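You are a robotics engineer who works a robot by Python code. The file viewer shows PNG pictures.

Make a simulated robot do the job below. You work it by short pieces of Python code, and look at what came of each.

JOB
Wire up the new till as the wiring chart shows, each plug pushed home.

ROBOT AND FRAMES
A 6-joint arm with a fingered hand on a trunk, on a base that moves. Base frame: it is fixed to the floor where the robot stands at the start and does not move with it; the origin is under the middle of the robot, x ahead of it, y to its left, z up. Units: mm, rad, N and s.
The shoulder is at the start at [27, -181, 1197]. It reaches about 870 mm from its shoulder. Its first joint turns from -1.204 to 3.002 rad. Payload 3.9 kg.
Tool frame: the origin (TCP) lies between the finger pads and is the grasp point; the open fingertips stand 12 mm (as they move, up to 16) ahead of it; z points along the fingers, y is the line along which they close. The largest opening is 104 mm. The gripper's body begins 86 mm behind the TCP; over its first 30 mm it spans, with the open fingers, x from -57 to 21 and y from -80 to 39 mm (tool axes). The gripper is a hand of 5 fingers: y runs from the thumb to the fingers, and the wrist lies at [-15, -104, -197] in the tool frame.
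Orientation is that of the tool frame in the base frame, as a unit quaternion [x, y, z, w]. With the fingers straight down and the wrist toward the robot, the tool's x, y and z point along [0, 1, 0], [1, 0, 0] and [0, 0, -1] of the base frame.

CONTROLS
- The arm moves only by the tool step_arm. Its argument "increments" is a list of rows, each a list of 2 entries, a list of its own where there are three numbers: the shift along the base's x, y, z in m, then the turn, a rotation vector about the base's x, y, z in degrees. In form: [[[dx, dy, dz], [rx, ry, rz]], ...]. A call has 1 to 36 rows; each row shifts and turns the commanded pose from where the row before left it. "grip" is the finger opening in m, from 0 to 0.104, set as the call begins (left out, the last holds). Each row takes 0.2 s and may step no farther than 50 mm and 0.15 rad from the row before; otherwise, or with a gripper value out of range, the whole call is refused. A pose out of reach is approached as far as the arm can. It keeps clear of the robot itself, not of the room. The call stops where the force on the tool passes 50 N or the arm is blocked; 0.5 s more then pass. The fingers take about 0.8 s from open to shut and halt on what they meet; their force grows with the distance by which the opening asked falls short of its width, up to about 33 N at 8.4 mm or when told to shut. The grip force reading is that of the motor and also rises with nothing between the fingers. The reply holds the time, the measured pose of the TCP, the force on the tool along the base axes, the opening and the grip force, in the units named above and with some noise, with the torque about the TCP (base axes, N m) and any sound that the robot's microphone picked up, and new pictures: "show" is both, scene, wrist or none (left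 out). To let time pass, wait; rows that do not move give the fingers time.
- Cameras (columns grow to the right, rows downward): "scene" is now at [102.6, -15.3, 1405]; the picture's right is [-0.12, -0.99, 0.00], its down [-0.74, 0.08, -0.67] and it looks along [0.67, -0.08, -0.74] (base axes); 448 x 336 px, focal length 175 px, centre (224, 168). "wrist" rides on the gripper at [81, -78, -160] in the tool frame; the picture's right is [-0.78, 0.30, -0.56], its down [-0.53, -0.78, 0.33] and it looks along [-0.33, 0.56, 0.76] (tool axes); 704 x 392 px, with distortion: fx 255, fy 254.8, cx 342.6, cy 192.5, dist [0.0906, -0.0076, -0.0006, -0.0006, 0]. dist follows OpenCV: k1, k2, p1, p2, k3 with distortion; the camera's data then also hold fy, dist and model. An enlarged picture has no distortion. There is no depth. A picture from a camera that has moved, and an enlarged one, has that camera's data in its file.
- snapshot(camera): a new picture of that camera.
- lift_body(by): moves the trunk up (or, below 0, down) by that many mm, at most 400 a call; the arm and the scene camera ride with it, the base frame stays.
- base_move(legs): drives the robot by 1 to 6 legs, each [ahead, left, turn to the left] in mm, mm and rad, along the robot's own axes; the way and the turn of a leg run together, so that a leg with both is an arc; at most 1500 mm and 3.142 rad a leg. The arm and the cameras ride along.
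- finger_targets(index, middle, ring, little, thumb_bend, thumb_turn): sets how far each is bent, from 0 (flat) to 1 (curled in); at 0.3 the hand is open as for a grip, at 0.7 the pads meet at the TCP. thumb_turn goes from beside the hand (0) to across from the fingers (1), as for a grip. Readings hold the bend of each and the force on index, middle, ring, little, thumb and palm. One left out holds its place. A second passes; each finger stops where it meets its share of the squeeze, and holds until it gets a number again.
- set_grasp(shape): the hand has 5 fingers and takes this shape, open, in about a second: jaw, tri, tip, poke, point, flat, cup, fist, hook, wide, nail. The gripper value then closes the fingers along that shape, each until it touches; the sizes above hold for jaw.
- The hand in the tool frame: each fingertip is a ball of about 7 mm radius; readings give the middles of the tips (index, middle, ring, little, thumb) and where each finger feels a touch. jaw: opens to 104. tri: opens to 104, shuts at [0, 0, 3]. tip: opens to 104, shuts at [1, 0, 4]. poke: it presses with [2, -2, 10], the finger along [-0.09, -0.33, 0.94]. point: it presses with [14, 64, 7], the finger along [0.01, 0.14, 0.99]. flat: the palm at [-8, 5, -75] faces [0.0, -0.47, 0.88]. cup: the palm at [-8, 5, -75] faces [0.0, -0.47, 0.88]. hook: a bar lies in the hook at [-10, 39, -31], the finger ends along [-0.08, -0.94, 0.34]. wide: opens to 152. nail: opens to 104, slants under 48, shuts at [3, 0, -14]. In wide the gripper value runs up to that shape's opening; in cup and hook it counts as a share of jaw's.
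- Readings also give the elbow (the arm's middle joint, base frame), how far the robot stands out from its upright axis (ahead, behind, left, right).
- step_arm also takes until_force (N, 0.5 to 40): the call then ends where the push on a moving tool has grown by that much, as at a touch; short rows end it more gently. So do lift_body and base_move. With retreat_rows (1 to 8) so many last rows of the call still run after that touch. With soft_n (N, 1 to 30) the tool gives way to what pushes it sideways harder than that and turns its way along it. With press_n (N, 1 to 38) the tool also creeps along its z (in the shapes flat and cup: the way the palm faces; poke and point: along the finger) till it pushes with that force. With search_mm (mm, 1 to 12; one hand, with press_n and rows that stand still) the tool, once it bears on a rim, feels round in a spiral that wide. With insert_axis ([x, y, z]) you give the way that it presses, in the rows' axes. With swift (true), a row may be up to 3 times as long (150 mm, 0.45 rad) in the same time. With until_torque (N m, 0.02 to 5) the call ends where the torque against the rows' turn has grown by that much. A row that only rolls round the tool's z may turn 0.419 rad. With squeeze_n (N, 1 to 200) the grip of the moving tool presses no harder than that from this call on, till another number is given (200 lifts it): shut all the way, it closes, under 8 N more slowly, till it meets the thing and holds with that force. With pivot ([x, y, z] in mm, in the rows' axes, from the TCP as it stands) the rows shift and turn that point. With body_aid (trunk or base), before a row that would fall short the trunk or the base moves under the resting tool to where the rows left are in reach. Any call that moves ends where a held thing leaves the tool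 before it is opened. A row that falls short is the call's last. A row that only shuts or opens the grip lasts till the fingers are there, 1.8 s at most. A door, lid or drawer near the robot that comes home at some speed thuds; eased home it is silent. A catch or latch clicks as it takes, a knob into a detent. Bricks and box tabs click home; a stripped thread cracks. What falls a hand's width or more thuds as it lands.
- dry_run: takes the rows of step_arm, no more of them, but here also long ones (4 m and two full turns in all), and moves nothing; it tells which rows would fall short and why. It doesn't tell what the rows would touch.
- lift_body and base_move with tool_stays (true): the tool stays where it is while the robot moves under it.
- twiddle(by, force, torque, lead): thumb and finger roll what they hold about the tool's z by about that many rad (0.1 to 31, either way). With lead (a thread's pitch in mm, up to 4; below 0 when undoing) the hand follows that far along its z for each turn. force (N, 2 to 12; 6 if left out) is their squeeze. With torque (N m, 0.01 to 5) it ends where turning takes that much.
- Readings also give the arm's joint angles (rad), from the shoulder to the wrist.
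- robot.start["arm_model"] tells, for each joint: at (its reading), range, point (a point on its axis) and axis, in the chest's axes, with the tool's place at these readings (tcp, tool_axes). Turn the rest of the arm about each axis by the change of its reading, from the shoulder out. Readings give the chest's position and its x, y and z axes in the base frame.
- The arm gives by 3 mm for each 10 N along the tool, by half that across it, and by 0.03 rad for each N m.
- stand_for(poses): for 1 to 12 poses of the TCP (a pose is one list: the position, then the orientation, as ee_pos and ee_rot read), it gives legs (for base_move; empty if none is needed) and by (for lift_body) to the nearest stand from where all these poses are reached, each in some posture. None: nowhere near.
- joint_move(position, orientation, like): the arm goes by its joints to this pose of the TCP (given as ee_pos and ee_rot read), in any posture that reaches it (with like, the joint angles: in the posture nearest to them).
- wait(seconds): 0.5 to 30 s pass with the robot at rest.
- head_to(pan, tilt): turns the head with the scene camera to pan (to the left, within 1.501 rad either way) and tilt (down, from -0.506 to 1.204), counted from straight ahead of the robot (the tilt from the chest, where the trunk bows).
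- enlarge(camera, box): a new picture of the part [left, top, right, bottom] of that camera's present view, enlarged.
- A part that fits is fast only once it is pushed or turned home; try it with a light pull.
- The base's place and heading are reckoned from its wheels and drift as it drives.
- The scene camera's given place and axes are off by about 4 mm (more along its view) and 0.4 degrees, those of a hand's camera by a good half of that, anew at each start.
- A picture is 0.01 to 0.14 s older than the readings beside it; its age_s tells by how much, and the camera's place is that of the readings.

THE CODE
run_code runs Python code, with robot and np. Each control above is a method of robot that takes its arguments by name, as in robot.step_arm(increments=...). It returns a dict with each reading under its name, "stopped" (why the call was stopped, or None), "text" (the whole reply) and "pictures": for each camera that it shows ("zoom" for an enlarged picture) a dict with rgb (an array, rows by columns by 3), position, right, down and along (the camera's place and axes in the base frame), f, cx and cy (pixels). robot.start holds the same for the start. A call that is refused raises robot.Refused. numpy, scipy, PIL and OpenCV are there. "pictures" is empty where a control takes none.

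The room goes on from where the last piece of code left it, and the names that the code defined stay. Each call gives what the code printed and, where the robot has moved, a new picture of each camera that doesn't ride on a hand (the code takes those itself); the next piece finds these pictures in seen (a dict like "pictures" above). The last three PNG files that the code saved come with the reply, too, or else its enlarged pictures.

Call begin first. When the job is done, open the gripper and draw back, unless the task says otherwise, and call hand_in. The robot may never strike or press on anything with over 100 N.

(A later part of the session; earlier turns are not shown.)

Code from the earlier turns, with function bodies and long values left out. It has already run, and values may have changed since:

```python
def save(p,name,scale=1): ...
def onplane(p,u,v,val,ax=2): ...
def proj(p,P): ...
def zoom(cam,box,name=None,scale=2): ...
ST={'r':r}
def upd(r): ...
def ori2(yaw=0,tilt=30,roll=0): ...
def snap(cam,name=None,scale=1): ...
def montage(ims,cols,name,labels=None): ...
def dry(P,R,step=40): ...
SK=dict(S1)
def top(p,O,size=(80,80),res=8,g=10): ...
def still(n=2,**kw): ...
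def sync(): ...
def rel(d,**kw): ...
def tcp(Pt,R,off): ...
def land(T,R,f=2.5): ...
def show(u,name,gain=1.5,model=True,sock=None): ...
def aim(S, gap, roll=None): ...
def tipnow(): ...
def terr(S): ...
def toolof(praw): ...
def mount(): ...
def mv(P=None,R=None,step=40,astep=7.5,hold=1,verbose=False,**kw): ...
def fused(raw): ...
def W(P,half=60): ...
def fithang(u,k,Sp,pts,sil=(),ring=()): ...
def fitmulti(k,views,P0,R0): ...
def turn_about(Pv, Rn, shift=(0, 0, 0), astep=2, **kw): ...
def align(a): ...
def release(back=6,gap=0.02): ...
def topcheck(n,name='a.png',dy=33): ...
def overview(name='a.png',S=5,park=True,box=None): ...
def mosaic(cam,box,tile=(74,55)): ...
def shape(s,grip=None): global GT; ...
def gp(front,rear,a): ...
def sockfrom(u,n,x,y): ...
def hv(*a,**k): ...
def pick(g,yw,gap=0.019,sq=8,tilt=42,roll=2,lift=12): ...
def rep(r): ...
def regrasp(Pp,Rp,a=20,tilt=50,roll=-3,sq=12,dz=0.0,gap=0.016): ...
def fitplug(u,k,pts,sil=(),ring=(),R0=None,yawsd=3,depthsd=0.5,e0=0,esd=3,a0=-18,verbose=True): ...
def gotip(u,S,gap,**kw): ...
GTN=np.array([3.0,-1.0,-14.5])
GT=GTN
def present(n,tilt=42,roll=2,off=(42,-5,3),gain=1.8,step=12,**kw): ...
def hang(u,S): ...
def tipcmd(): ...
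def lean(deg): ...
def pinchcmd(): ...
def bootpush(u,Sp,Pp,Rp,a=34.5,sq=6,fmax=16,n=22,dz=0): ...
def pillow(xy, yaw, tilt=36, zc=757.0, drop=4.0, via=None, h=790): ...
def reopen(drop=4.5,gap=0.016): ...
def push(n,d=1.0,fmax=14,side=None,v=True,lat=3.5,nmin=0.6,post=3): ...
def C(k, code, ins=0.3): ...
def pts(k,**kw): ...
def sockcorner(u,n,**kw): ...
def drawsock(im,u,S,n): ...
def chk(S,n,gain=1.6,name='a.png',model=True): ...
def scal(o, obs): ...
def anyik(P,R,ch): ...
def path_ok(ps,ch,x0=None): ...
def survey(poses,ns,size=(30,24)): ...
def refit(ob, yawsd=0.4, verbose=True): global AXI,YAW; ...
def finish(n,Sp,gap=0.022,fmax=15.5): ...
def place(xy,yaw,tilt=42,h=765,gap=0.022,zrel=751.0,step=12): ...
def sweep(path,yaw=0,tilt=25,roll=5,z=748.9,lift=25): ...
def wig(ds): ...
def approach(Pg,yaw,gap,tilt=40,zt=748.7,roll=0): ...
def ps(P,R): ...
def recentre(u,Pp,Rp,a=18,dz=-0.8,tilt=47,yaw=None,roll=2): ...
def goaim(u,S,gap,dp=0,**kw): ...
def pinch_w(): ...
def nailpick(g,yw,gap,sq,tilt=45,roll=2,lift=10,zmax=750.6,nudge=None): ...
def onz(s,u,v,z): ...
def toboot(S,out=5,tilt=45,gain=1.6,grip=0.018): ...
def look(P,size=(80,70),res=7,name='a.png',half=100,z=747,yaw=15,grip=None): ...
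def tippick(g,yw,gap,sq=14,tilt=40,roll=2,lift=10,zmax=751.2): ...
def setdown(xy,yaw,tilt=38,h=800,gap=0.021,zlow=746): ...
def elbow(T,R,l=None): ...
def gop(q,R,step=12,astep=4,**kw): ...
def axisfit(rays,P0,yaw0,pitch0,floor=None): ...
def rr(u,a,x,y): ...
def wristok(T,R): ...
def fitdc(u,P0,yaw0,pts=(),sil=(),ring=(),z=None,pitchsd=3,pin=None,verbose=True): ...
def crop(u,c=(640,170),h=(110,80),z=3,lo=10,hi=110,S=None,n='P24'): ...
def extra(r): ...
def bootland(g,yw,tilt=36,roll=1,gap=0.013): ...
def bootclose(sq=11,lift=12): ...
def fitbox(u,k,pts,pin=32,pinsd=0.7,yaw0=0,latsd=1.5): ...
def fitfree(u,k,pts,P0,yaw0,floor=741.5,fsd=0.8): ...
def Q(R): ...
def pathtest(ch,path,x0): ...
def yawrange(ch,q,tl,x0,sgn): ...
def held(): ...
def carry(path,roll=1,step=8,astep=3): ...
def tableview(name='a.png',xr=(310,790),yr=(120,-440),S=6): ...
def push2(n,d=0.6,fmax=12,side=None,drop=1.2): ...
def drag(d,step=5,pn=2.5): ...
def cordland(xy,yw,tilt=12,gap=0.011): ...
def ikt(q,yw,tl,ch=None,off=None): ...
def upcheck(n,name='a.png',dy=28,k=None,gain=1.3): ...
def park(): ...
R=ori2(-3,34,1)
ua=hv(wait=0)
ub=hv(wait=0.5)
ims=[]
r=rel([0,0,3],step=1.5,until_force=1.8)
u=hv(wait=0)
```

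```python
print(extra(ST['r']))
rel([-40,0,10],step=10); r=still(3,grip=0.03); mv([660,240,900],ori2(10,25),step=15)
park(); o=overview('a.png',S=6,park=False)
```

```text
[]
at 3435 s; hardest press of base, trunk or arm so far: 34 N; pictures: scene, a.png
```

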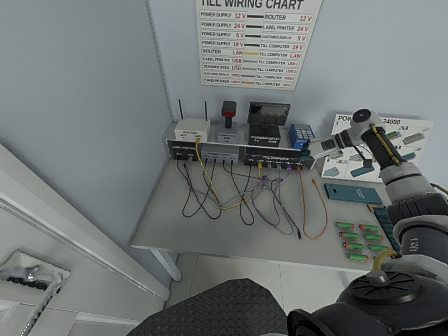

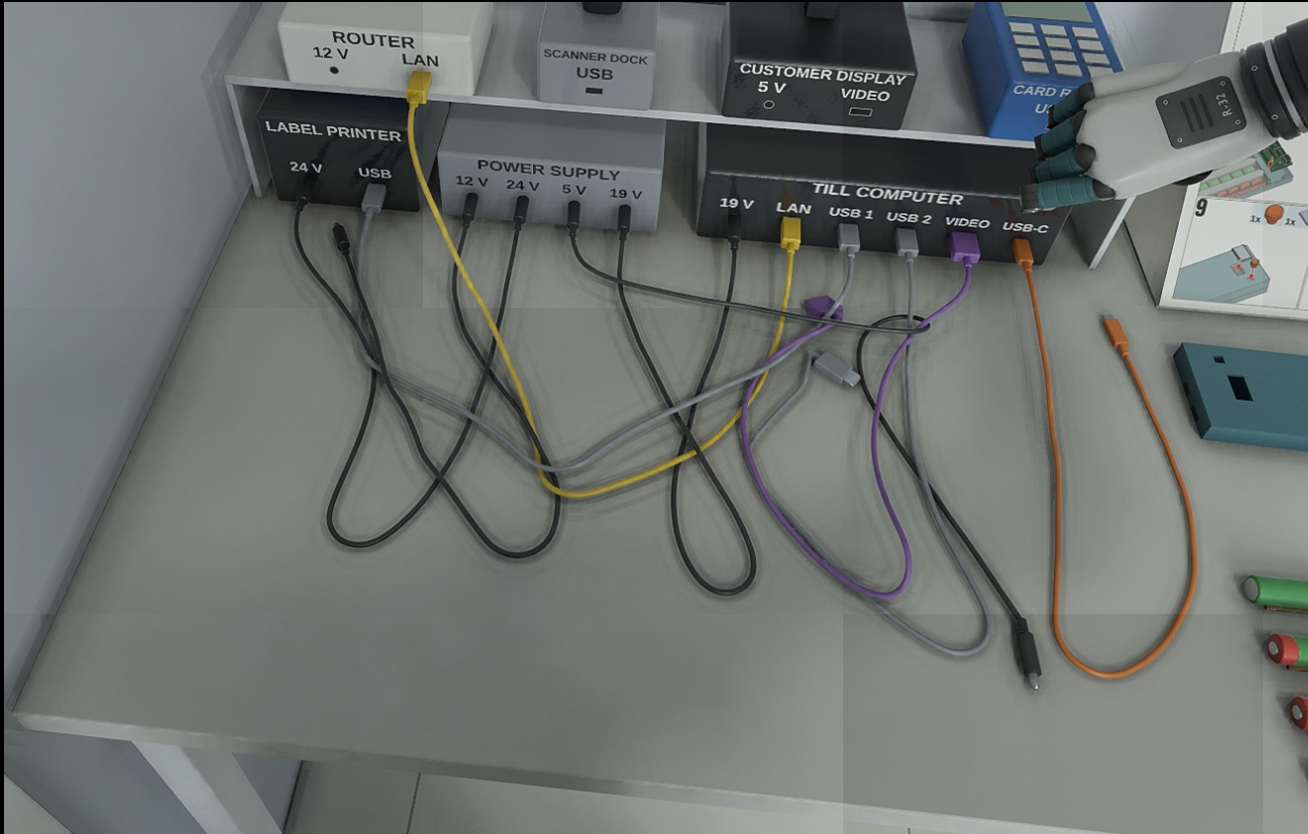

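```python
SK['R12']=np.array([773.2,245.4,893.1])
mv([620,-100,930],ori2(15,28),step=30); mv([620,150,940],ori2(15,28),step=30); mv([640,250,900],ori2(15,25),step=25)
R=ori2(15,30,1); q=[660,250,800]; print(dry(tcp(q,R,GT),R),ikt(q,15,30),ikt([680,250,749],15,34),ikt([680,250,749],5,36))
r=mv(tcp(q,R,GT),R,step=12,until_force=3); rep(r); upd(robot.wait(seconds=0.5))
p=W([690,250,748],120); save(dict(rgb=top(p,[685,248,748],(110,110),8)),'a.png')
u=hv('b.png',at=np.array([695,250,748.]),size=(80,60),res=12)
```

```text
every row is in reach e0 m0.26 j3=0.94 el[322, 16, 981] e0 m0.29 j3=0.59 el[345, 16, 1007] e0 m0.23 j3=0.76 el[315, 21, 978]
pos [668.8, 252.5, 789.4] F [-0.8, 0.5, 0.0] gap 29.6 ff [0.0, 0.0, 0.1, 0.0, 0.0] mid [659.99 249.43 801.29]
at 3447 s; hardest press of base, trunk or arm so far: 34 N; pictures: scene, a.png, b.png
```

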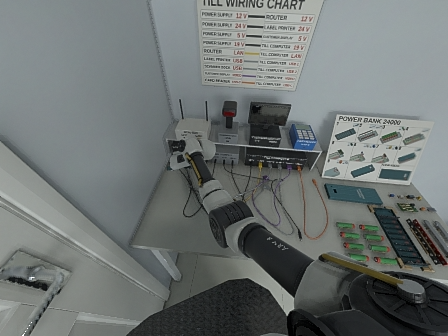

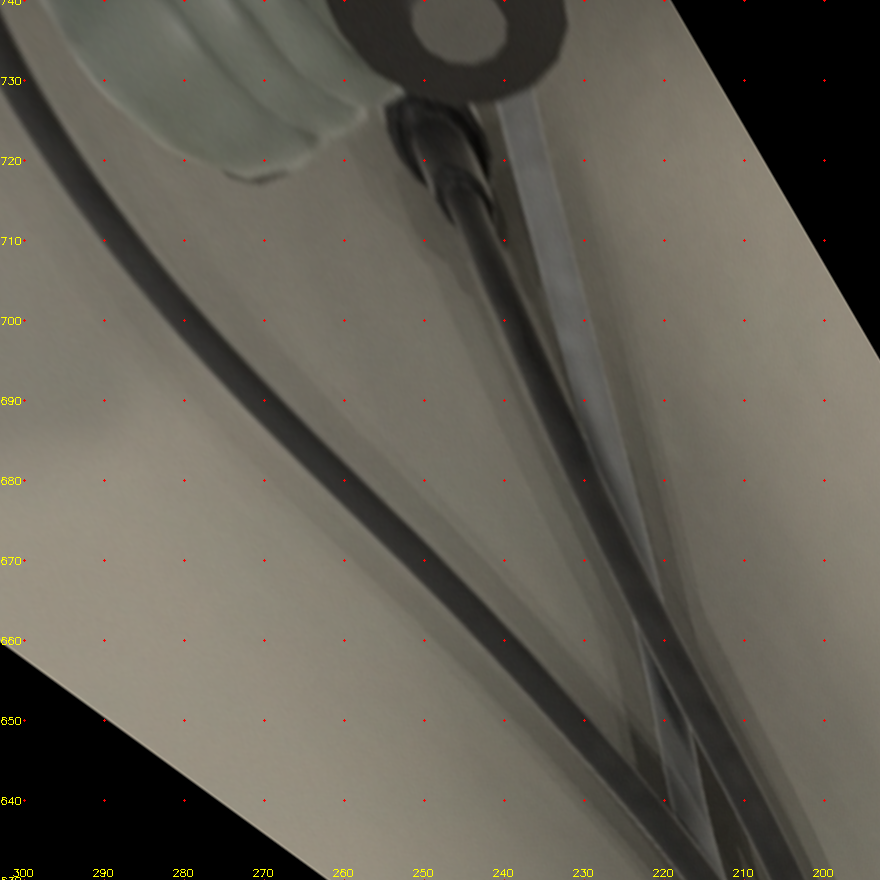

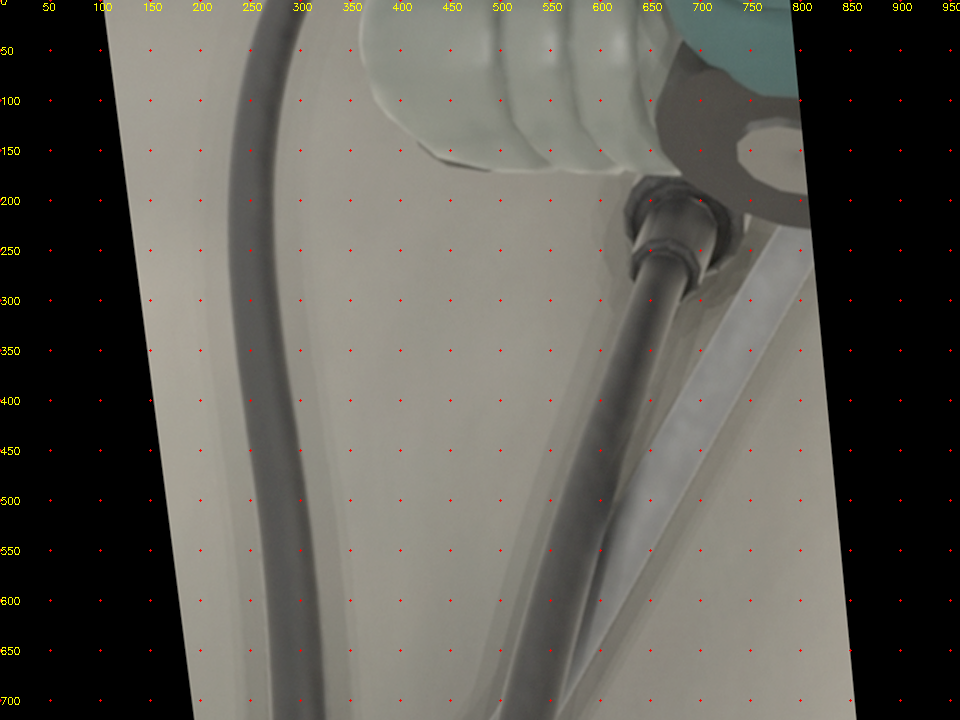

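```python
mv([640,250,870],ori2(20,22),step=20)
p=look([560,170],size=(150,170),res=5,name='a.png',half=190,z=747,grip=0.05,yaw=30)
```

```text
at 3450 s; hardest press of base, trunk or arm so far: 34 N; pictures: scene, a.png
```

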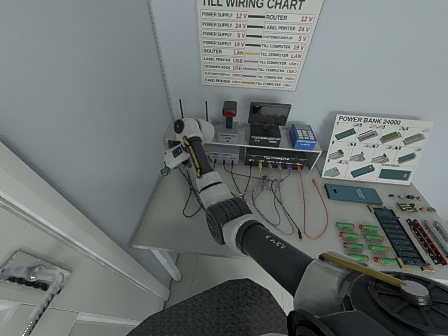

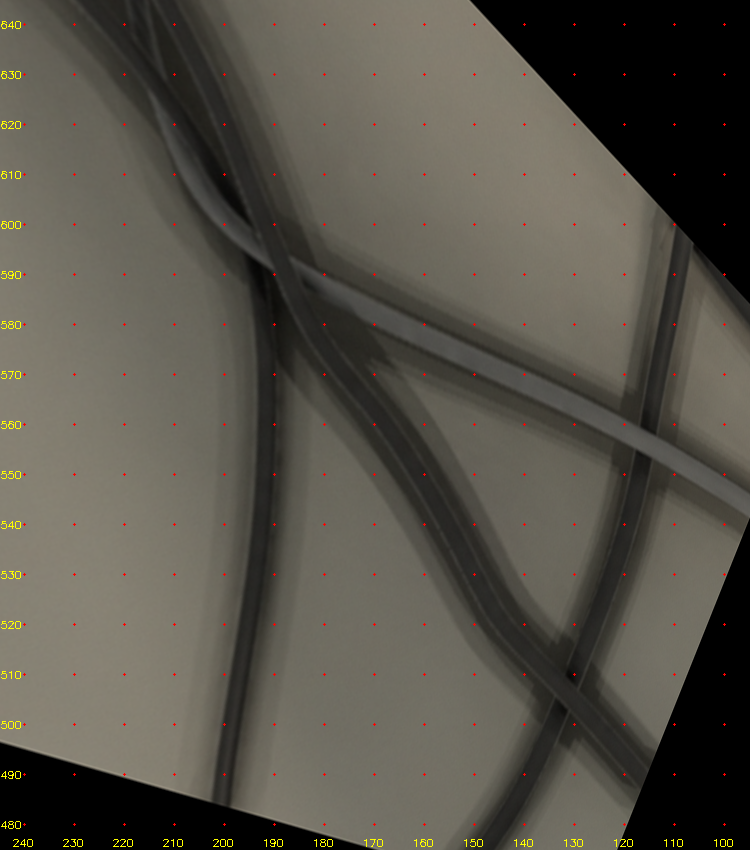

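```python
shape('tip',0.012)
R=ori2(38,18,2); print(dry(tcp([562,168,749],R,GT),R),dry(tcp([470,110,749],R,GT),R))
T=tcp([562,168,749.0],R,GT); mv(T+[0,0,45],R,step=20); mv(T+[0,0,12],R,step=8); land(T,R)
r=still(3,press_n=1.5,insert_axis=[0,0,-1]); rep(r); u0=hv(size=(90,70),res=6)
r=still(6,grip=0.0,squeeze_n=5); rep(r); sync(); u1=hv(size=(90,70),res=6)
montage([show(x,None,model=False,gain=1.3) for x in (u0,u1)],2,'a.png')
```

```text
every row is in reach every row is in reach
landed [-0.11  0.23  1.25] tips [552.85 177.44 749.49] [571.05 157.38 749.6 ]
pos [561.0, 168.4, 753.3] F [0.25, -0.5, 1.19] gap 12.1 ff [0.0, 0.0, 0.0, 0.0, 1.3] mid [561.86 167.72 749.45] touch: [-, -, -, -, [3.1, -16.3, 11.7]] 
pos [560.6, 168.8, 752.6] F [0.34, 0.07, 2.2] gap 0.0 ff [0.1, 0.0, 0.0, 0.0, 2.5] mid [561.37 168.24 748.39] touch: [-, -, -, -, [3.3, -11.4, 12.3]]
at 3462 s; hardest press of base, trunk or arm so far: 34 N; pictures: scene, a.png
```

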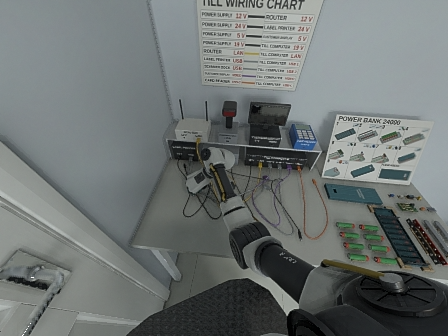

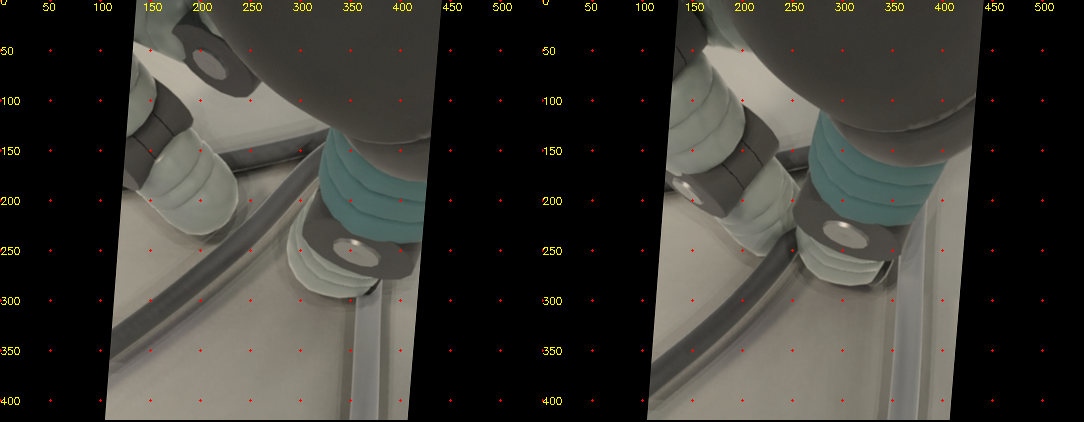

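```python
r=rel([0,0,12],step=4); rep(r); u2=hv(size=(90,70),res=8); show(u2,'a.png',model=False,gain=1.3)
```

```text
pos [559.9, 170.2, 764.4] F [0.2, 0.8, 0.0] gap 0.0 ff [0.0, 0.1, 0.0, 0.0, 0.1] mid [560.67 169.64 760.19]
at 3466 s; hardest press of base, trunk or arm so far: 34 N; pictures: scene, a.png
```

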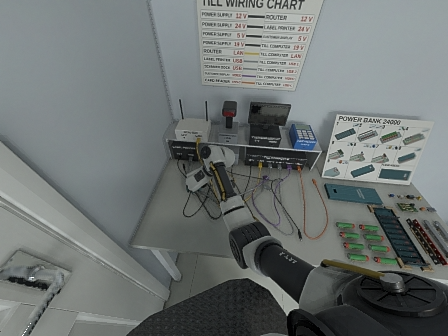

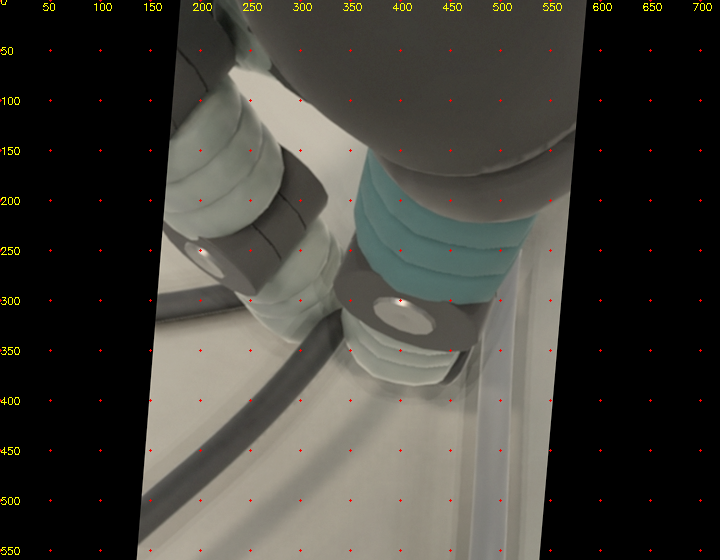

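```python
def cgo(path,step=8):
    for q,yw,tl in path:
        R=ori2(yw,tl,2); T=tcp(q,R,GT); t=dry(T,R)
        if 'short' in t: print('STOP',q,t[:150]); return False
        r=mv(T,R,step=step,astep=3); print(q,r['wrist_force'],r['stopped'] or '')
        if r['stopped']: return False
    return True
for q,yw,tl in (([500,170,820],40,18),([510,220,880],45,18),([550,270,890],45,18),([480,235,800],55,20),([455,215,775],58,20)):
    R=ori2(yw,tl,2); print(q,dry(tcp(q,R,GT),R)[:90],ikt(q,yw,tl))
cgo([([505,165,815],40,18),([505,215,875],45,18)])
o=tableview('a.png',xr=(350,790),yr=(350,-60),S=6); s=snap('wrist'); save(s,'b.png')
```

```text
[500, 170, 820] every row is in reach e0 m0.08 j3=1.70 el[248, -25, 909]
[510, 220, 880] every row is in reach e5 m0.00 j3=1.58 el[277, 22, 950]
[550, 270, 890] every row is in reach e0 m0.13 j3=1.25 el[313, 45, 998]
[480, 235, 800] every row is in reach e0 m0.08 j3=1.46 el[247, 23, 933]
[455, 215, 775] would fall short: row 3 (row 3: the arm would meet the robot's body; short by 11.0 mm and  e0 m0.05 j3=1.53 el[225, 11, 916]
[505, 165, 815] [-0.4, -0.4, -0.3] 
pos [504.7, 210.8, 873.9] F [1.7, -0.4, -0.2] T [0.01, -0.01, -0.02] gap 0.0 ff [0.0, 0.1, 0.0, 0.1, 0.0, 0.0] | out of reach, approached as far as the arm can: row 10 (row 10: joint 5 at its end (1 is at the shoulder); short by 5.0 mm and 0.0 rad) ; joints allow a turn about the tool's z of: [0.524, 0.0] ; hardest press of base, trunk or arm so far: 34 N
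[505, 215, 875] [1.7, -0.4, -0.2]
at 3471 s; hardest press of base, trunk or arm so far: 34 N; pictures: scene, a.png, b.png
```

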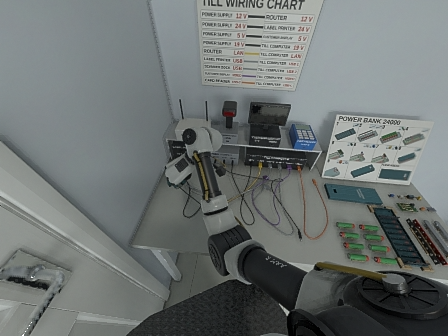

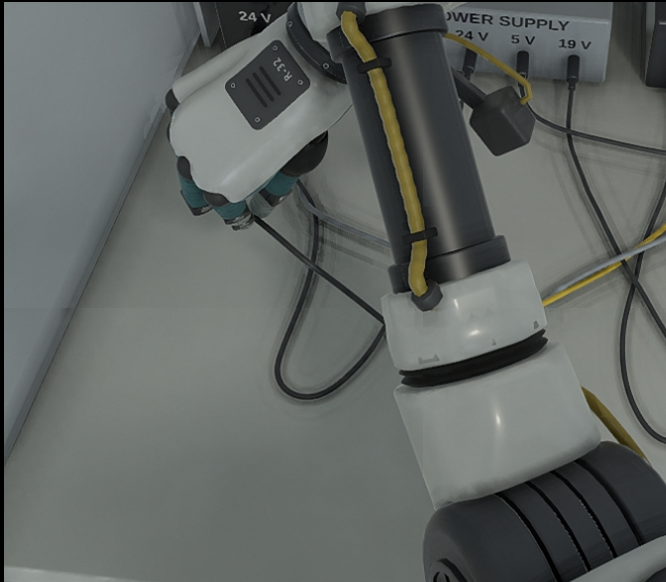

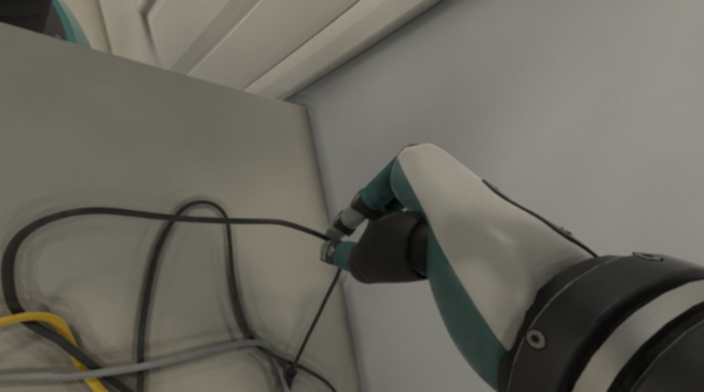

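```python
z=zoom('wrist',[220,250,400,392]); save(z,'a.png'); print(onplane(s,290,373,750))
```

```text
[646.24 237.02 750.  ]
at 3471 s; hardest press of base, trunk or arm so far: 34 N; pictures: a.png
```

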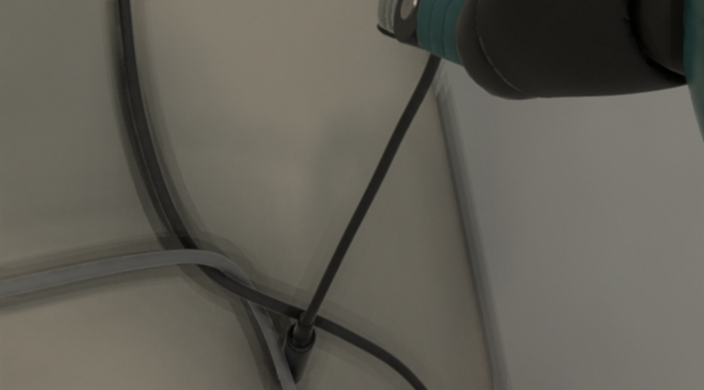

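```python
cgo([([515,215,905],42,26),([530,245,925],42,28)])
upd(robot.wait(seconds=1)); s=snap('wrist'); save(s,'b.png')
```

```text
[515, 215, 905] [0.3, -0.5, -0.4] 
[530, 245, 925] [-0.1, -0.2, -0.9]
at 3475 s; hardest press of base, trunk or arm so far: 34 N; pictures: scene, b.png
```

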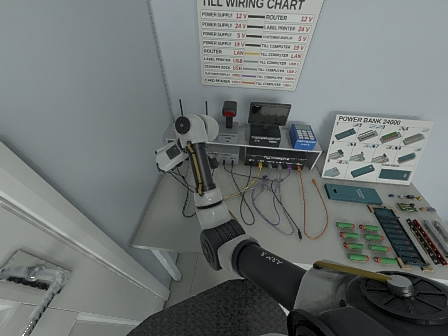

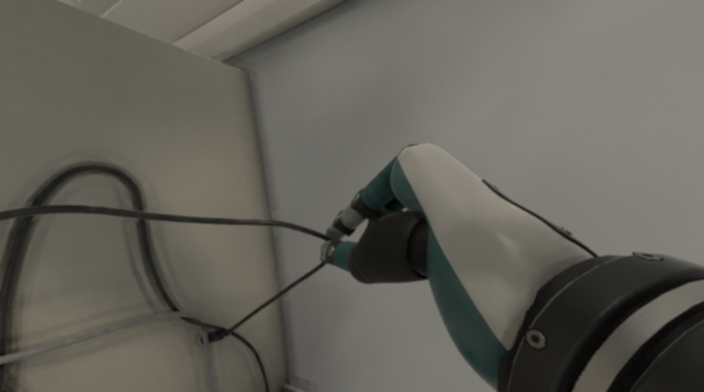

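```python
print(onplane(s,207,339,748),onplane(s,228,333,775))
cgo([([545,250,965],42,28)])
upd(robot.wait(seconds=2)); s=snap('wrist'); save(s,'b.png'); o=tableview('a.png',xr=(350,790),yr=(350,-160),S=5)
```

```text
[640.09 240.04 748.  ] [632.78 246.56 775.  ]
[545, 250, 965] [-0.5, -0.5, -0.8]
at 3479 s; hardest press of base, trunk or arm so far: 34 N; pictures: scene, b.png, a.png
```

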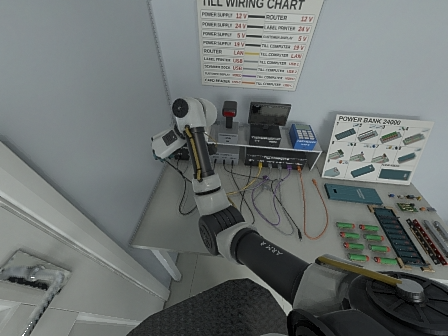

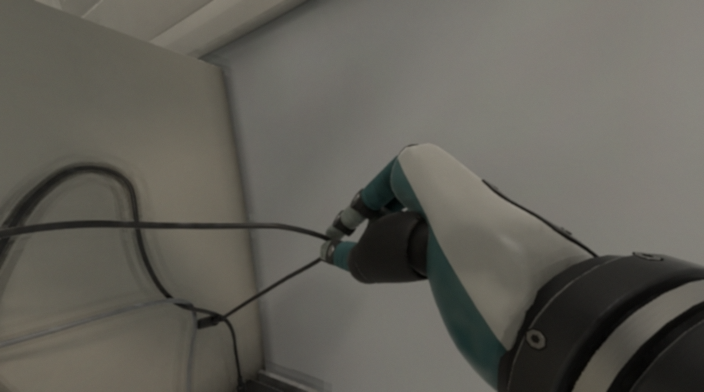

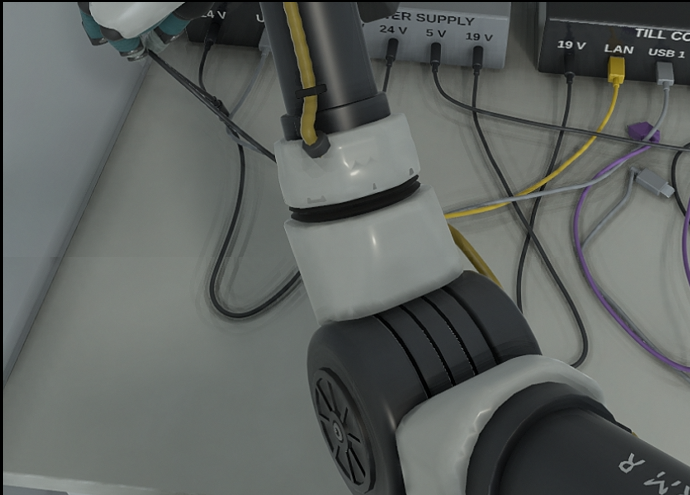

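```python
z=zoom('wrist',[150,270,290,370]); save(z,'a.png')
```

```text
at 3479 s; hardest press of base, trunk or arm so far: 34 N; pictures: a.png
```

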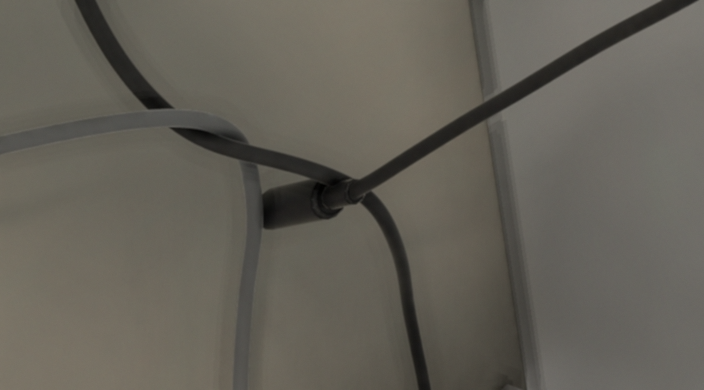

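```python
for zz in (748,760,775,790): 
    X=onplane(s,222,318,zz); print(zz,X.round(),np.linalg.norm(X-pinch_w()).round())
print(proj(s,[555,255,775]),ST['r'].get('mean force'))
```

```text
748 [666. 290. 748.] 250.0
760 [659. 283. 760.] 235.0
775 [651. 274. 775.] 217.0
790 [643. 264. 790.] 199.0
[[192.74 245.76]] [0.35, -0.1, -0.71]
at 3479 s; hardest press of base, trunk or arm so far: 34 N; pictures: none, as the robot has not moved
```

```python
cgo([([625,250,960],35,28)])
upd(robot.wait(seconds=1.5)); s=snap('wrist'); save(s,'b.png')
c=proj(s,[630,250,770])[0]; z=zoom('wrist',[int(c[0])-90,int(c[1])-60,int(c[0])+90,int(c[1])+60]); save(z,'a.png')
```

```text
[625, 250, 960] [0.6, 0.2, -0.7]
at 3483 s; hardest press of base, trunk or arm so far: 34 N; pictures: scene, b.png, a.png
```

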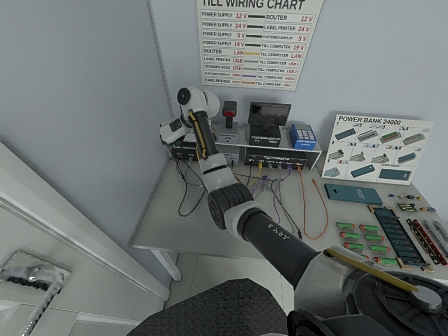

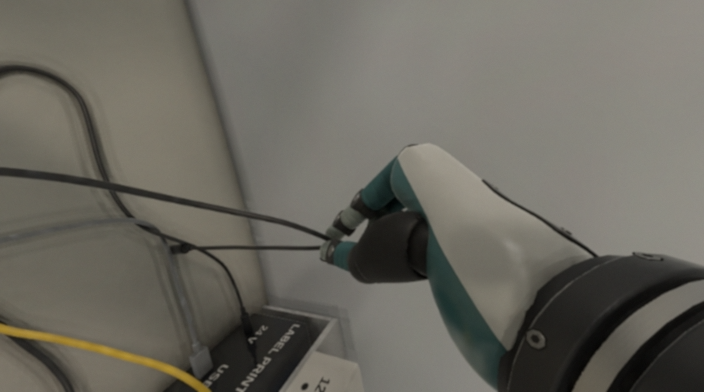

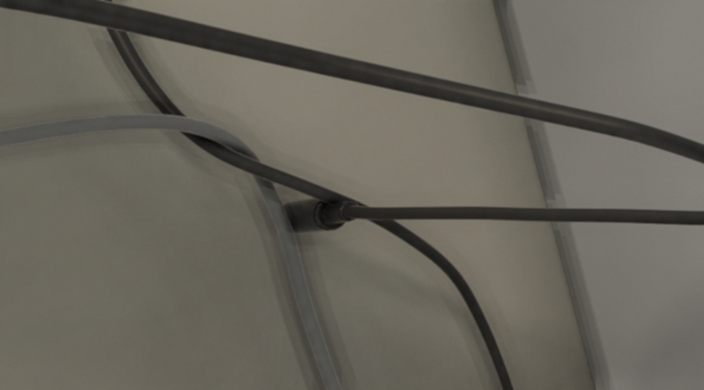

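```python
for zz in (760,775,790,805): 
    X=onplane(s,193,246,zz); print(zz,X.round(),np.linalg.norm(X-pinch_w()).round())
z0=z
cgo([([630,242,985],35,28)])
upd(robot.wait(seconds=1.0)); s=snap('wrist')
c=proj(s,[630,250,780])[0]; z=zoom('wrist',[int(c[0])-90,int(c[1])-60,int(c[0])+90,int(c[1])+60]); montage([z0['rgb'],z['rgb']],2,'a.png')
```

```text
760 [638. 259. 760.] 198.0
775 [634. 251. 775.] 183.0
790 [630. 243. 790.] 168.0
805 [626. 235. 805.] 154.0
[630, 242, 985] [0.4, 0.6, -0.6]
at 3485 s; hardest press of base, trunk or arm so far: 34 N; pictures: scene, a.png
```

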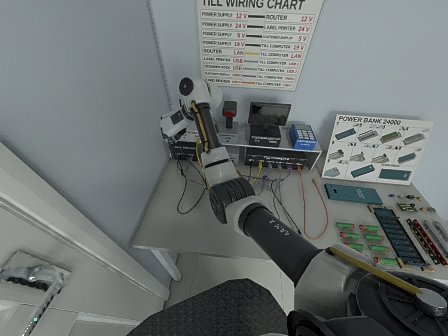

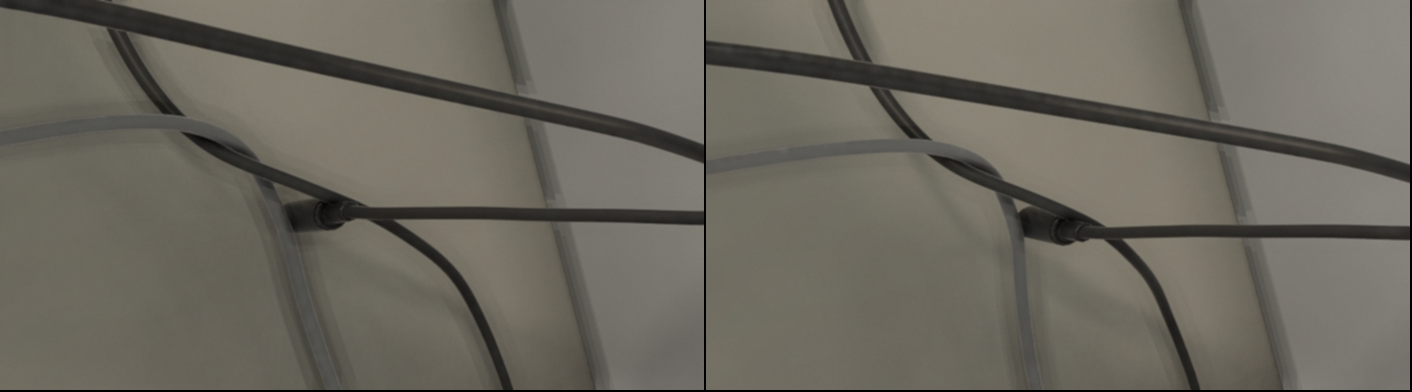

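```python
cgo([([650,245,962],35,28),([690,252,962],32,28)])
upd(robot.wait(seconds=1.0)); s=snap('wrist')
c=proj(s,[670,250,775])[0]; z=zoom('wrist',[int(c[0])-90,int(c[1])-70,int(c[0])+90,int(c[1])+70]); save(z,'a.png')
```

```text
[650, 245, 962] [-0.2, 0.0, -0.1] 
[690, 252, 962] [-1.3, -0.1, -0.2]
at 3489 s; hardest press of base, trunk or arm so far: 34 N; pictures: scene, a.png
```

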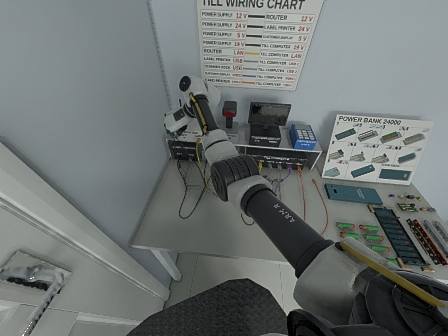

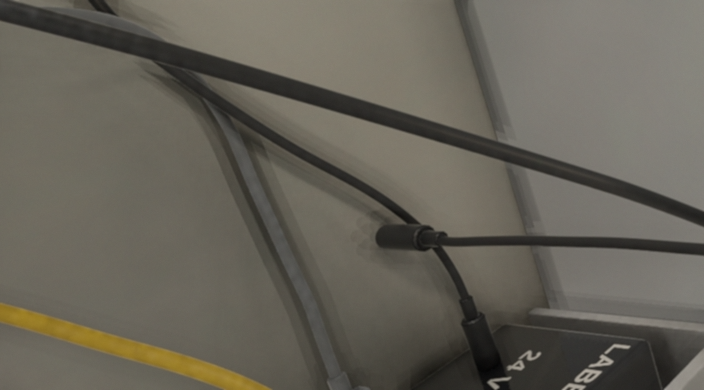

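```python
cgo([([685,250,985],32,28),([628,270,985],34,28),([618,268,958],36,28)])
ok=cgo([([555,245,930],42,28),([500,222,878],46,28),([475,208,825],50,28)],step=7)
upd(robot.wait(seconds=0.5)); s=snap('wrist'); save(s,'b.png')
```

```text
[685, 250, 985] [0.5, -0.3, -0.6] 
[628, 270, 985] [-0.1, 0.1, -0.4] 
[618, 268, 958] [0.4, 0.0, -0.1] 
[555, 245, 930] [0.1, -0.7, -0.2] 
[500, 222, 878] [-0.5, 0.1, 0.8] 
STOP [475, 208, 825] would fall short: row 2 (row 2: the arm would meet the robot's body; short by 22.0 mm and 0.017 rad; another posture of the arm reaches the last pose;
at 3504 s; hardest press of base, trunk or arm so far: 34 N; pictures: scene, b.png
```

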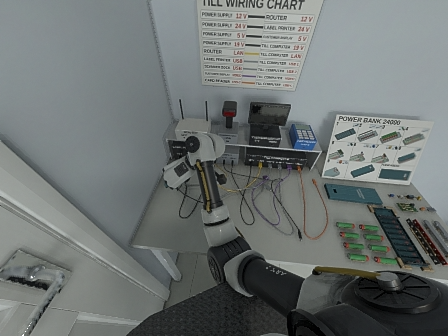

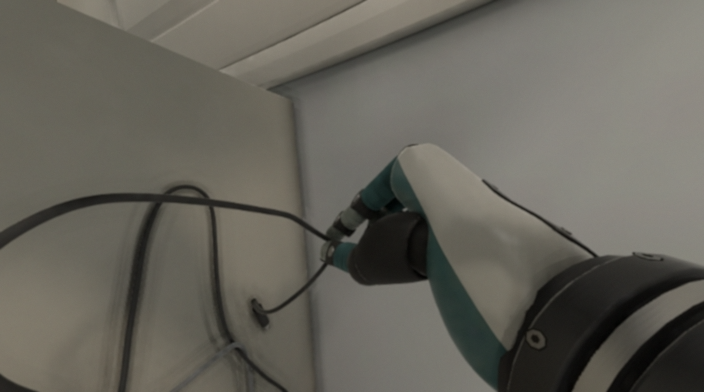

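```python
print(onplane(s,254,302,747),onplane(s,265,325,747))
for path in ([([490,200,830],58,24),([478,175,785],58,24)],[([505,205,830],55,24),([490,180,785],55,24)]):
    if cgo(path,step=7): break
r=still(5,grip=0.02); rel([10,0,40],step=8)
p=look([590,250],size=(130,150),res=6,name='a.png',half=170,z=747,grip=0.05,yaw=35)
```

```text
[575.48 253.01 747.  ] [607.26 264.99 747.  ]
[490, 200, 830] [0.4, 0.0, 0.0] 
[478, 175, 785] [0.1, 0.9, 0.9] 
pos [483.7, 176.8, 816.3] F [0.5, 0.6, -0.8] T [0.01, 0.01, 0.03] gap 19.7 ff [0.1, 0.1, 0.0, 0.0, 0.0, 0.1] | out of reach, approached as far as the arm can: row 5 (row 5: joint 5 at its end (1 is at the shoulder); short by 6.0 mm and 0.0 rad) ; joints allow a turn about the tool's z of: [0.873, 0.0] ; hardest press of base, trunk or arm so far: 34 N
at 3517 s; hardest press of base, trunk or arm so far: 34 N; pictures: scene, a.png
```

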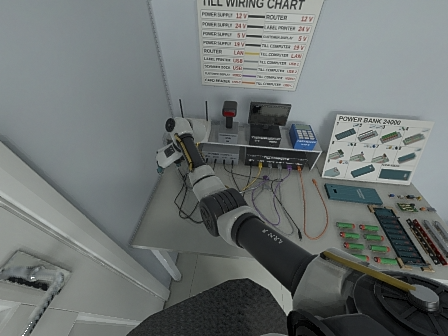

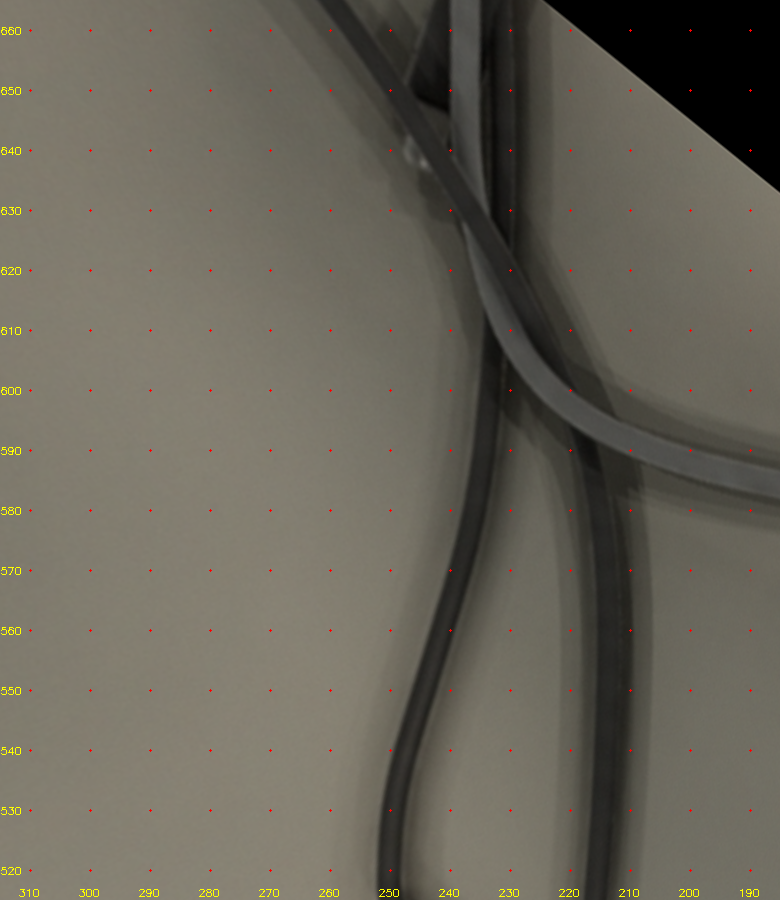

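```python
p=look([660,240],size=(110,130),res=7,name='b.png',half=150,z=747,grip=0.05,yaw=25)
mv([630,260,930],ori2(20,25),step=20); park(); o=tableview('a.png',xr=(350,790),yr=(350,-160),S=6)
```

```text
at 3527 s; hardest press of base, trunk or arm so far: 34 N; pictures: scene, b.png, a.png
```

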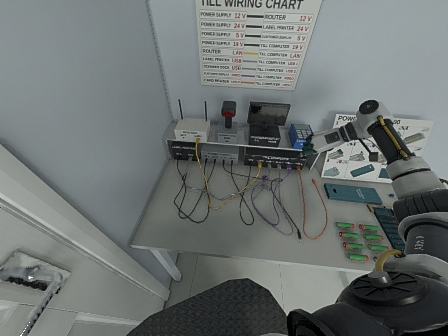

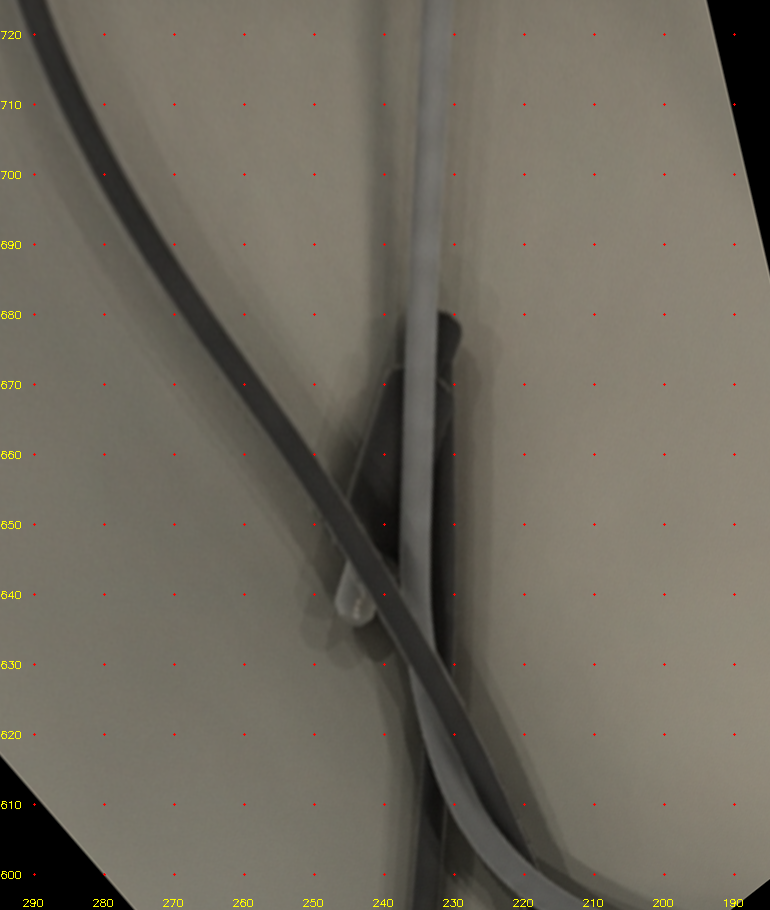

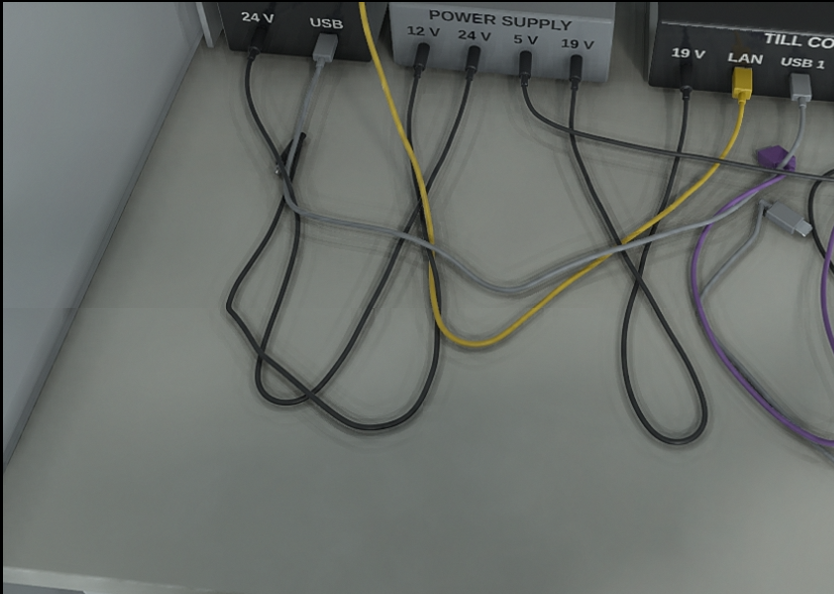

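```python
mv([560,-120,930],ori2(10,20),step=30)
r=upd(robot.base_move(legs=[[-80,0,0],[0,0,0.28]],until_force=10)); sync(); print(r['stopped'],r['robot x, y, heading'],r['ee_pos'])
for q in ([570,238,749],[520,270,749],[470,280,749],[560,285,749]):
    print(q,[(yw,tl,'ok' if 'short' not in dry(tcp(q,ori2(yw,tl,0),GT),ori2(yw,tl,0)) else 'NO') for yw,tl in ((-25,10),(-10,10),(5,10),(-10,34),(10,34),(30,34))])
```

```text
None [-62.6, -21.1, 0.705] [501.1, -4.1, 929.0]
[570, 238, 749] [(-25, 10, 'ok'), (-10, 10, 'ok'), (5, 10, 'ok'), (-10, 34, 'ok'), (10, 34, 'ok'), (30, 34, 'ok')]
[520, 270, 749] [(-25, 10, 'ok'), (-10, 10, 'ok'), (5, 10, 'ok'), (-10, 34, 'NO'), (10, 34, 'ok'), (30, 34, 'ok')]
[470, 280, 749] [(-25, 10, 'NO'), (-10, 10, 'ok'), (5, 10, 'ok'), (-10, 34, 'NO'), (10, 34, 'NO'), (30, 34, 'ok')]
[560, 285, 749] [(-25, 10, 'ok'), (-10, 10, 'ok'), (5, 10, 'ok'), (-10, 34, 'ok'), (10, 34, 'ok'), (30, 34, 'ok')]
at 3533 s; hardest press of base, trunk or arm so far: 34 N; pictures: scene
```

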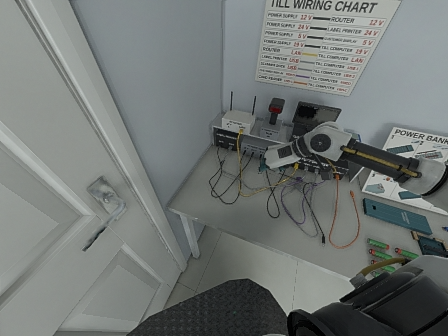

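```python
for tl in (30,36,45,60): print(tl,ikt([745,245,896],-3,tl,off=GTN),dry(tcp([745,245,896],ori2(-3,tl,1),GTN),ori2(-3,tl,1))[:60])
mv([540,200,900],ori2(0,15),step=30)
p=look([545,240],size=(130,150),res=6,name='a.png',half=170,z=744,grip=0.05,yaw=0)
```

```text
30 e27 m0.00 j3=0.03 el[346, 21, 1083] would fall short: row 9 (row 9: the arm is stretched; short 
36 e13 m0.15 j3=0.19 el[343, 25, 1081] would fall short: row 9 (row 9: the arm is stretched; short 
45 e0 m0.49 j3=0.52 el[335, 27, 1067] every row is in reach
60 e0 m0.50 j3=0.74 el[307, 19, 1013] every row is in reach
at 3537 s; hardest press of base, trunk or arm so far: 34 N; pictures: scene, a.png
```

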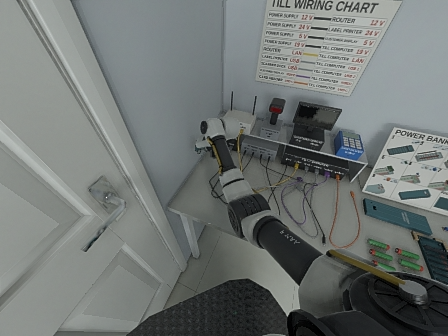

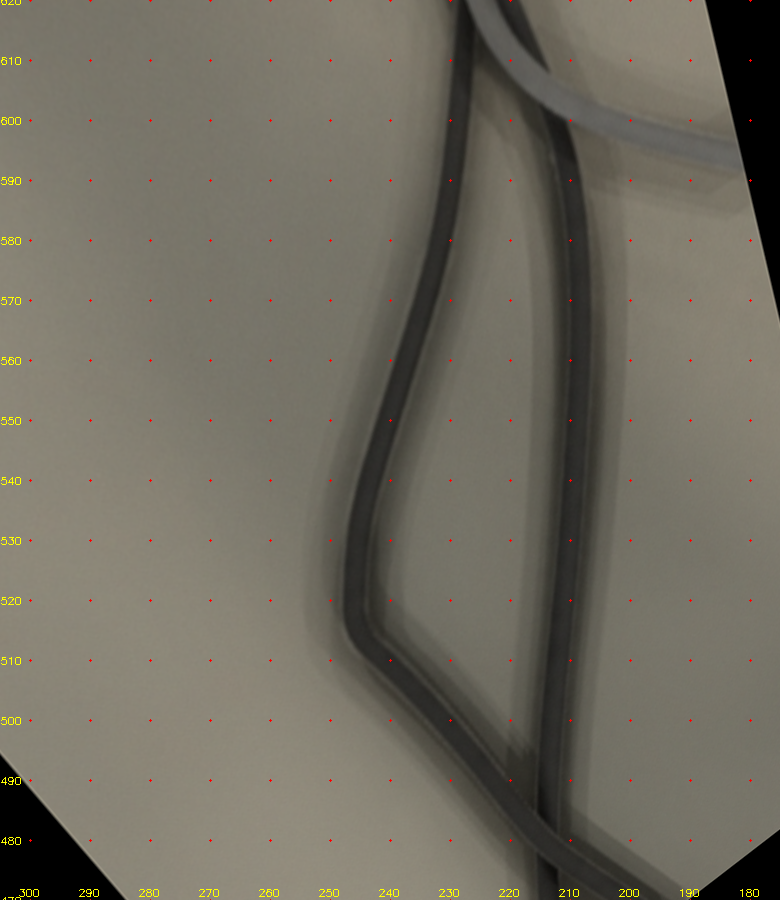

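```python
u0,u1=cordland((563,237),-12,tilt=10,gap=0.011)
drag([-35,22]); drag([-35,18]); s=snap('wrist'); save(s,'b.png')
o=tableview('a.png',xr=(400,790),yr=(350,100),S=6)
```

```text
landed [ 0.65  0.26 -0.7 ] tips [565.31 249.58 748.2 ] [561.44 225.25 748.78]
pos [562.0, 239.5, 752.3] F [0.2, 0.85, 2.52] gap 0.2 ff [0.0, 0.0, 0.1, 0.0, 0.0] mid [561.22 237.93 749.28]  
pos [527.8, 259.2, 752.9] F [1.3, 0.9, 2.5] gap 0.2 ff [0.0, 0.0, 0.0, 0.0, 0.0] mid [527.49 257.63 749.3 ]  
None
pos [493.2, 276.9, 753.0] F [0.9, -1.1, 3.1] gap 0.2 ff [0.0, 0.0, 0.0, 0.0, 0.1] mid [492.89 275.33 749.4 ]  
None
at 3550 s; hardest press of base, trunk or arm so far: 34 N; pictures: scene, b.png, a.png
```

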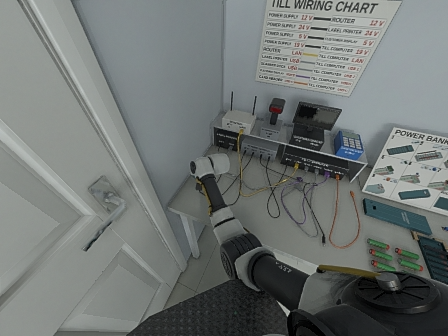

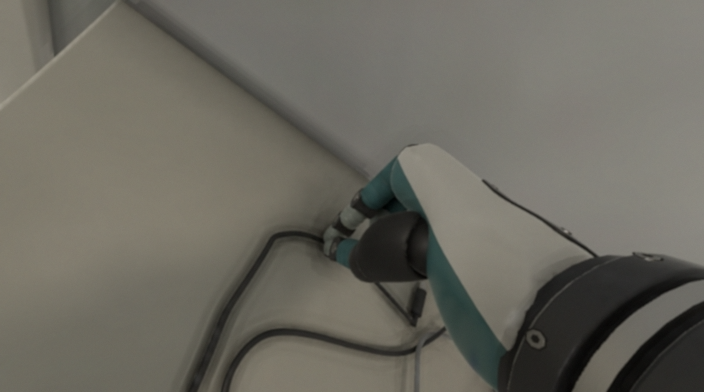

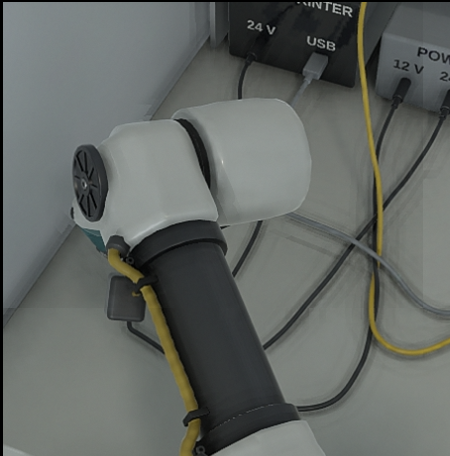

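```python
drag([-22,8]); r=still(4,grip=0.012); rel([4,0,25],step=6)
p=look([570,260],size=(120,120),res=7,name='a.png',half=150,z=747,grip=0.05,yaw=0)
```

```text
pos [470.8, 284.9, 752.8] F [0.5, -0.5, 2.2] gap 0.2 ff [0.1, 0.0, 0.0, 0.0, 0.1] mid [471.08 283.96 749.28]  
None
at 3558 s; hardest press of base, trunk or arm so far: 34 N; pictures: scene, a.png
```

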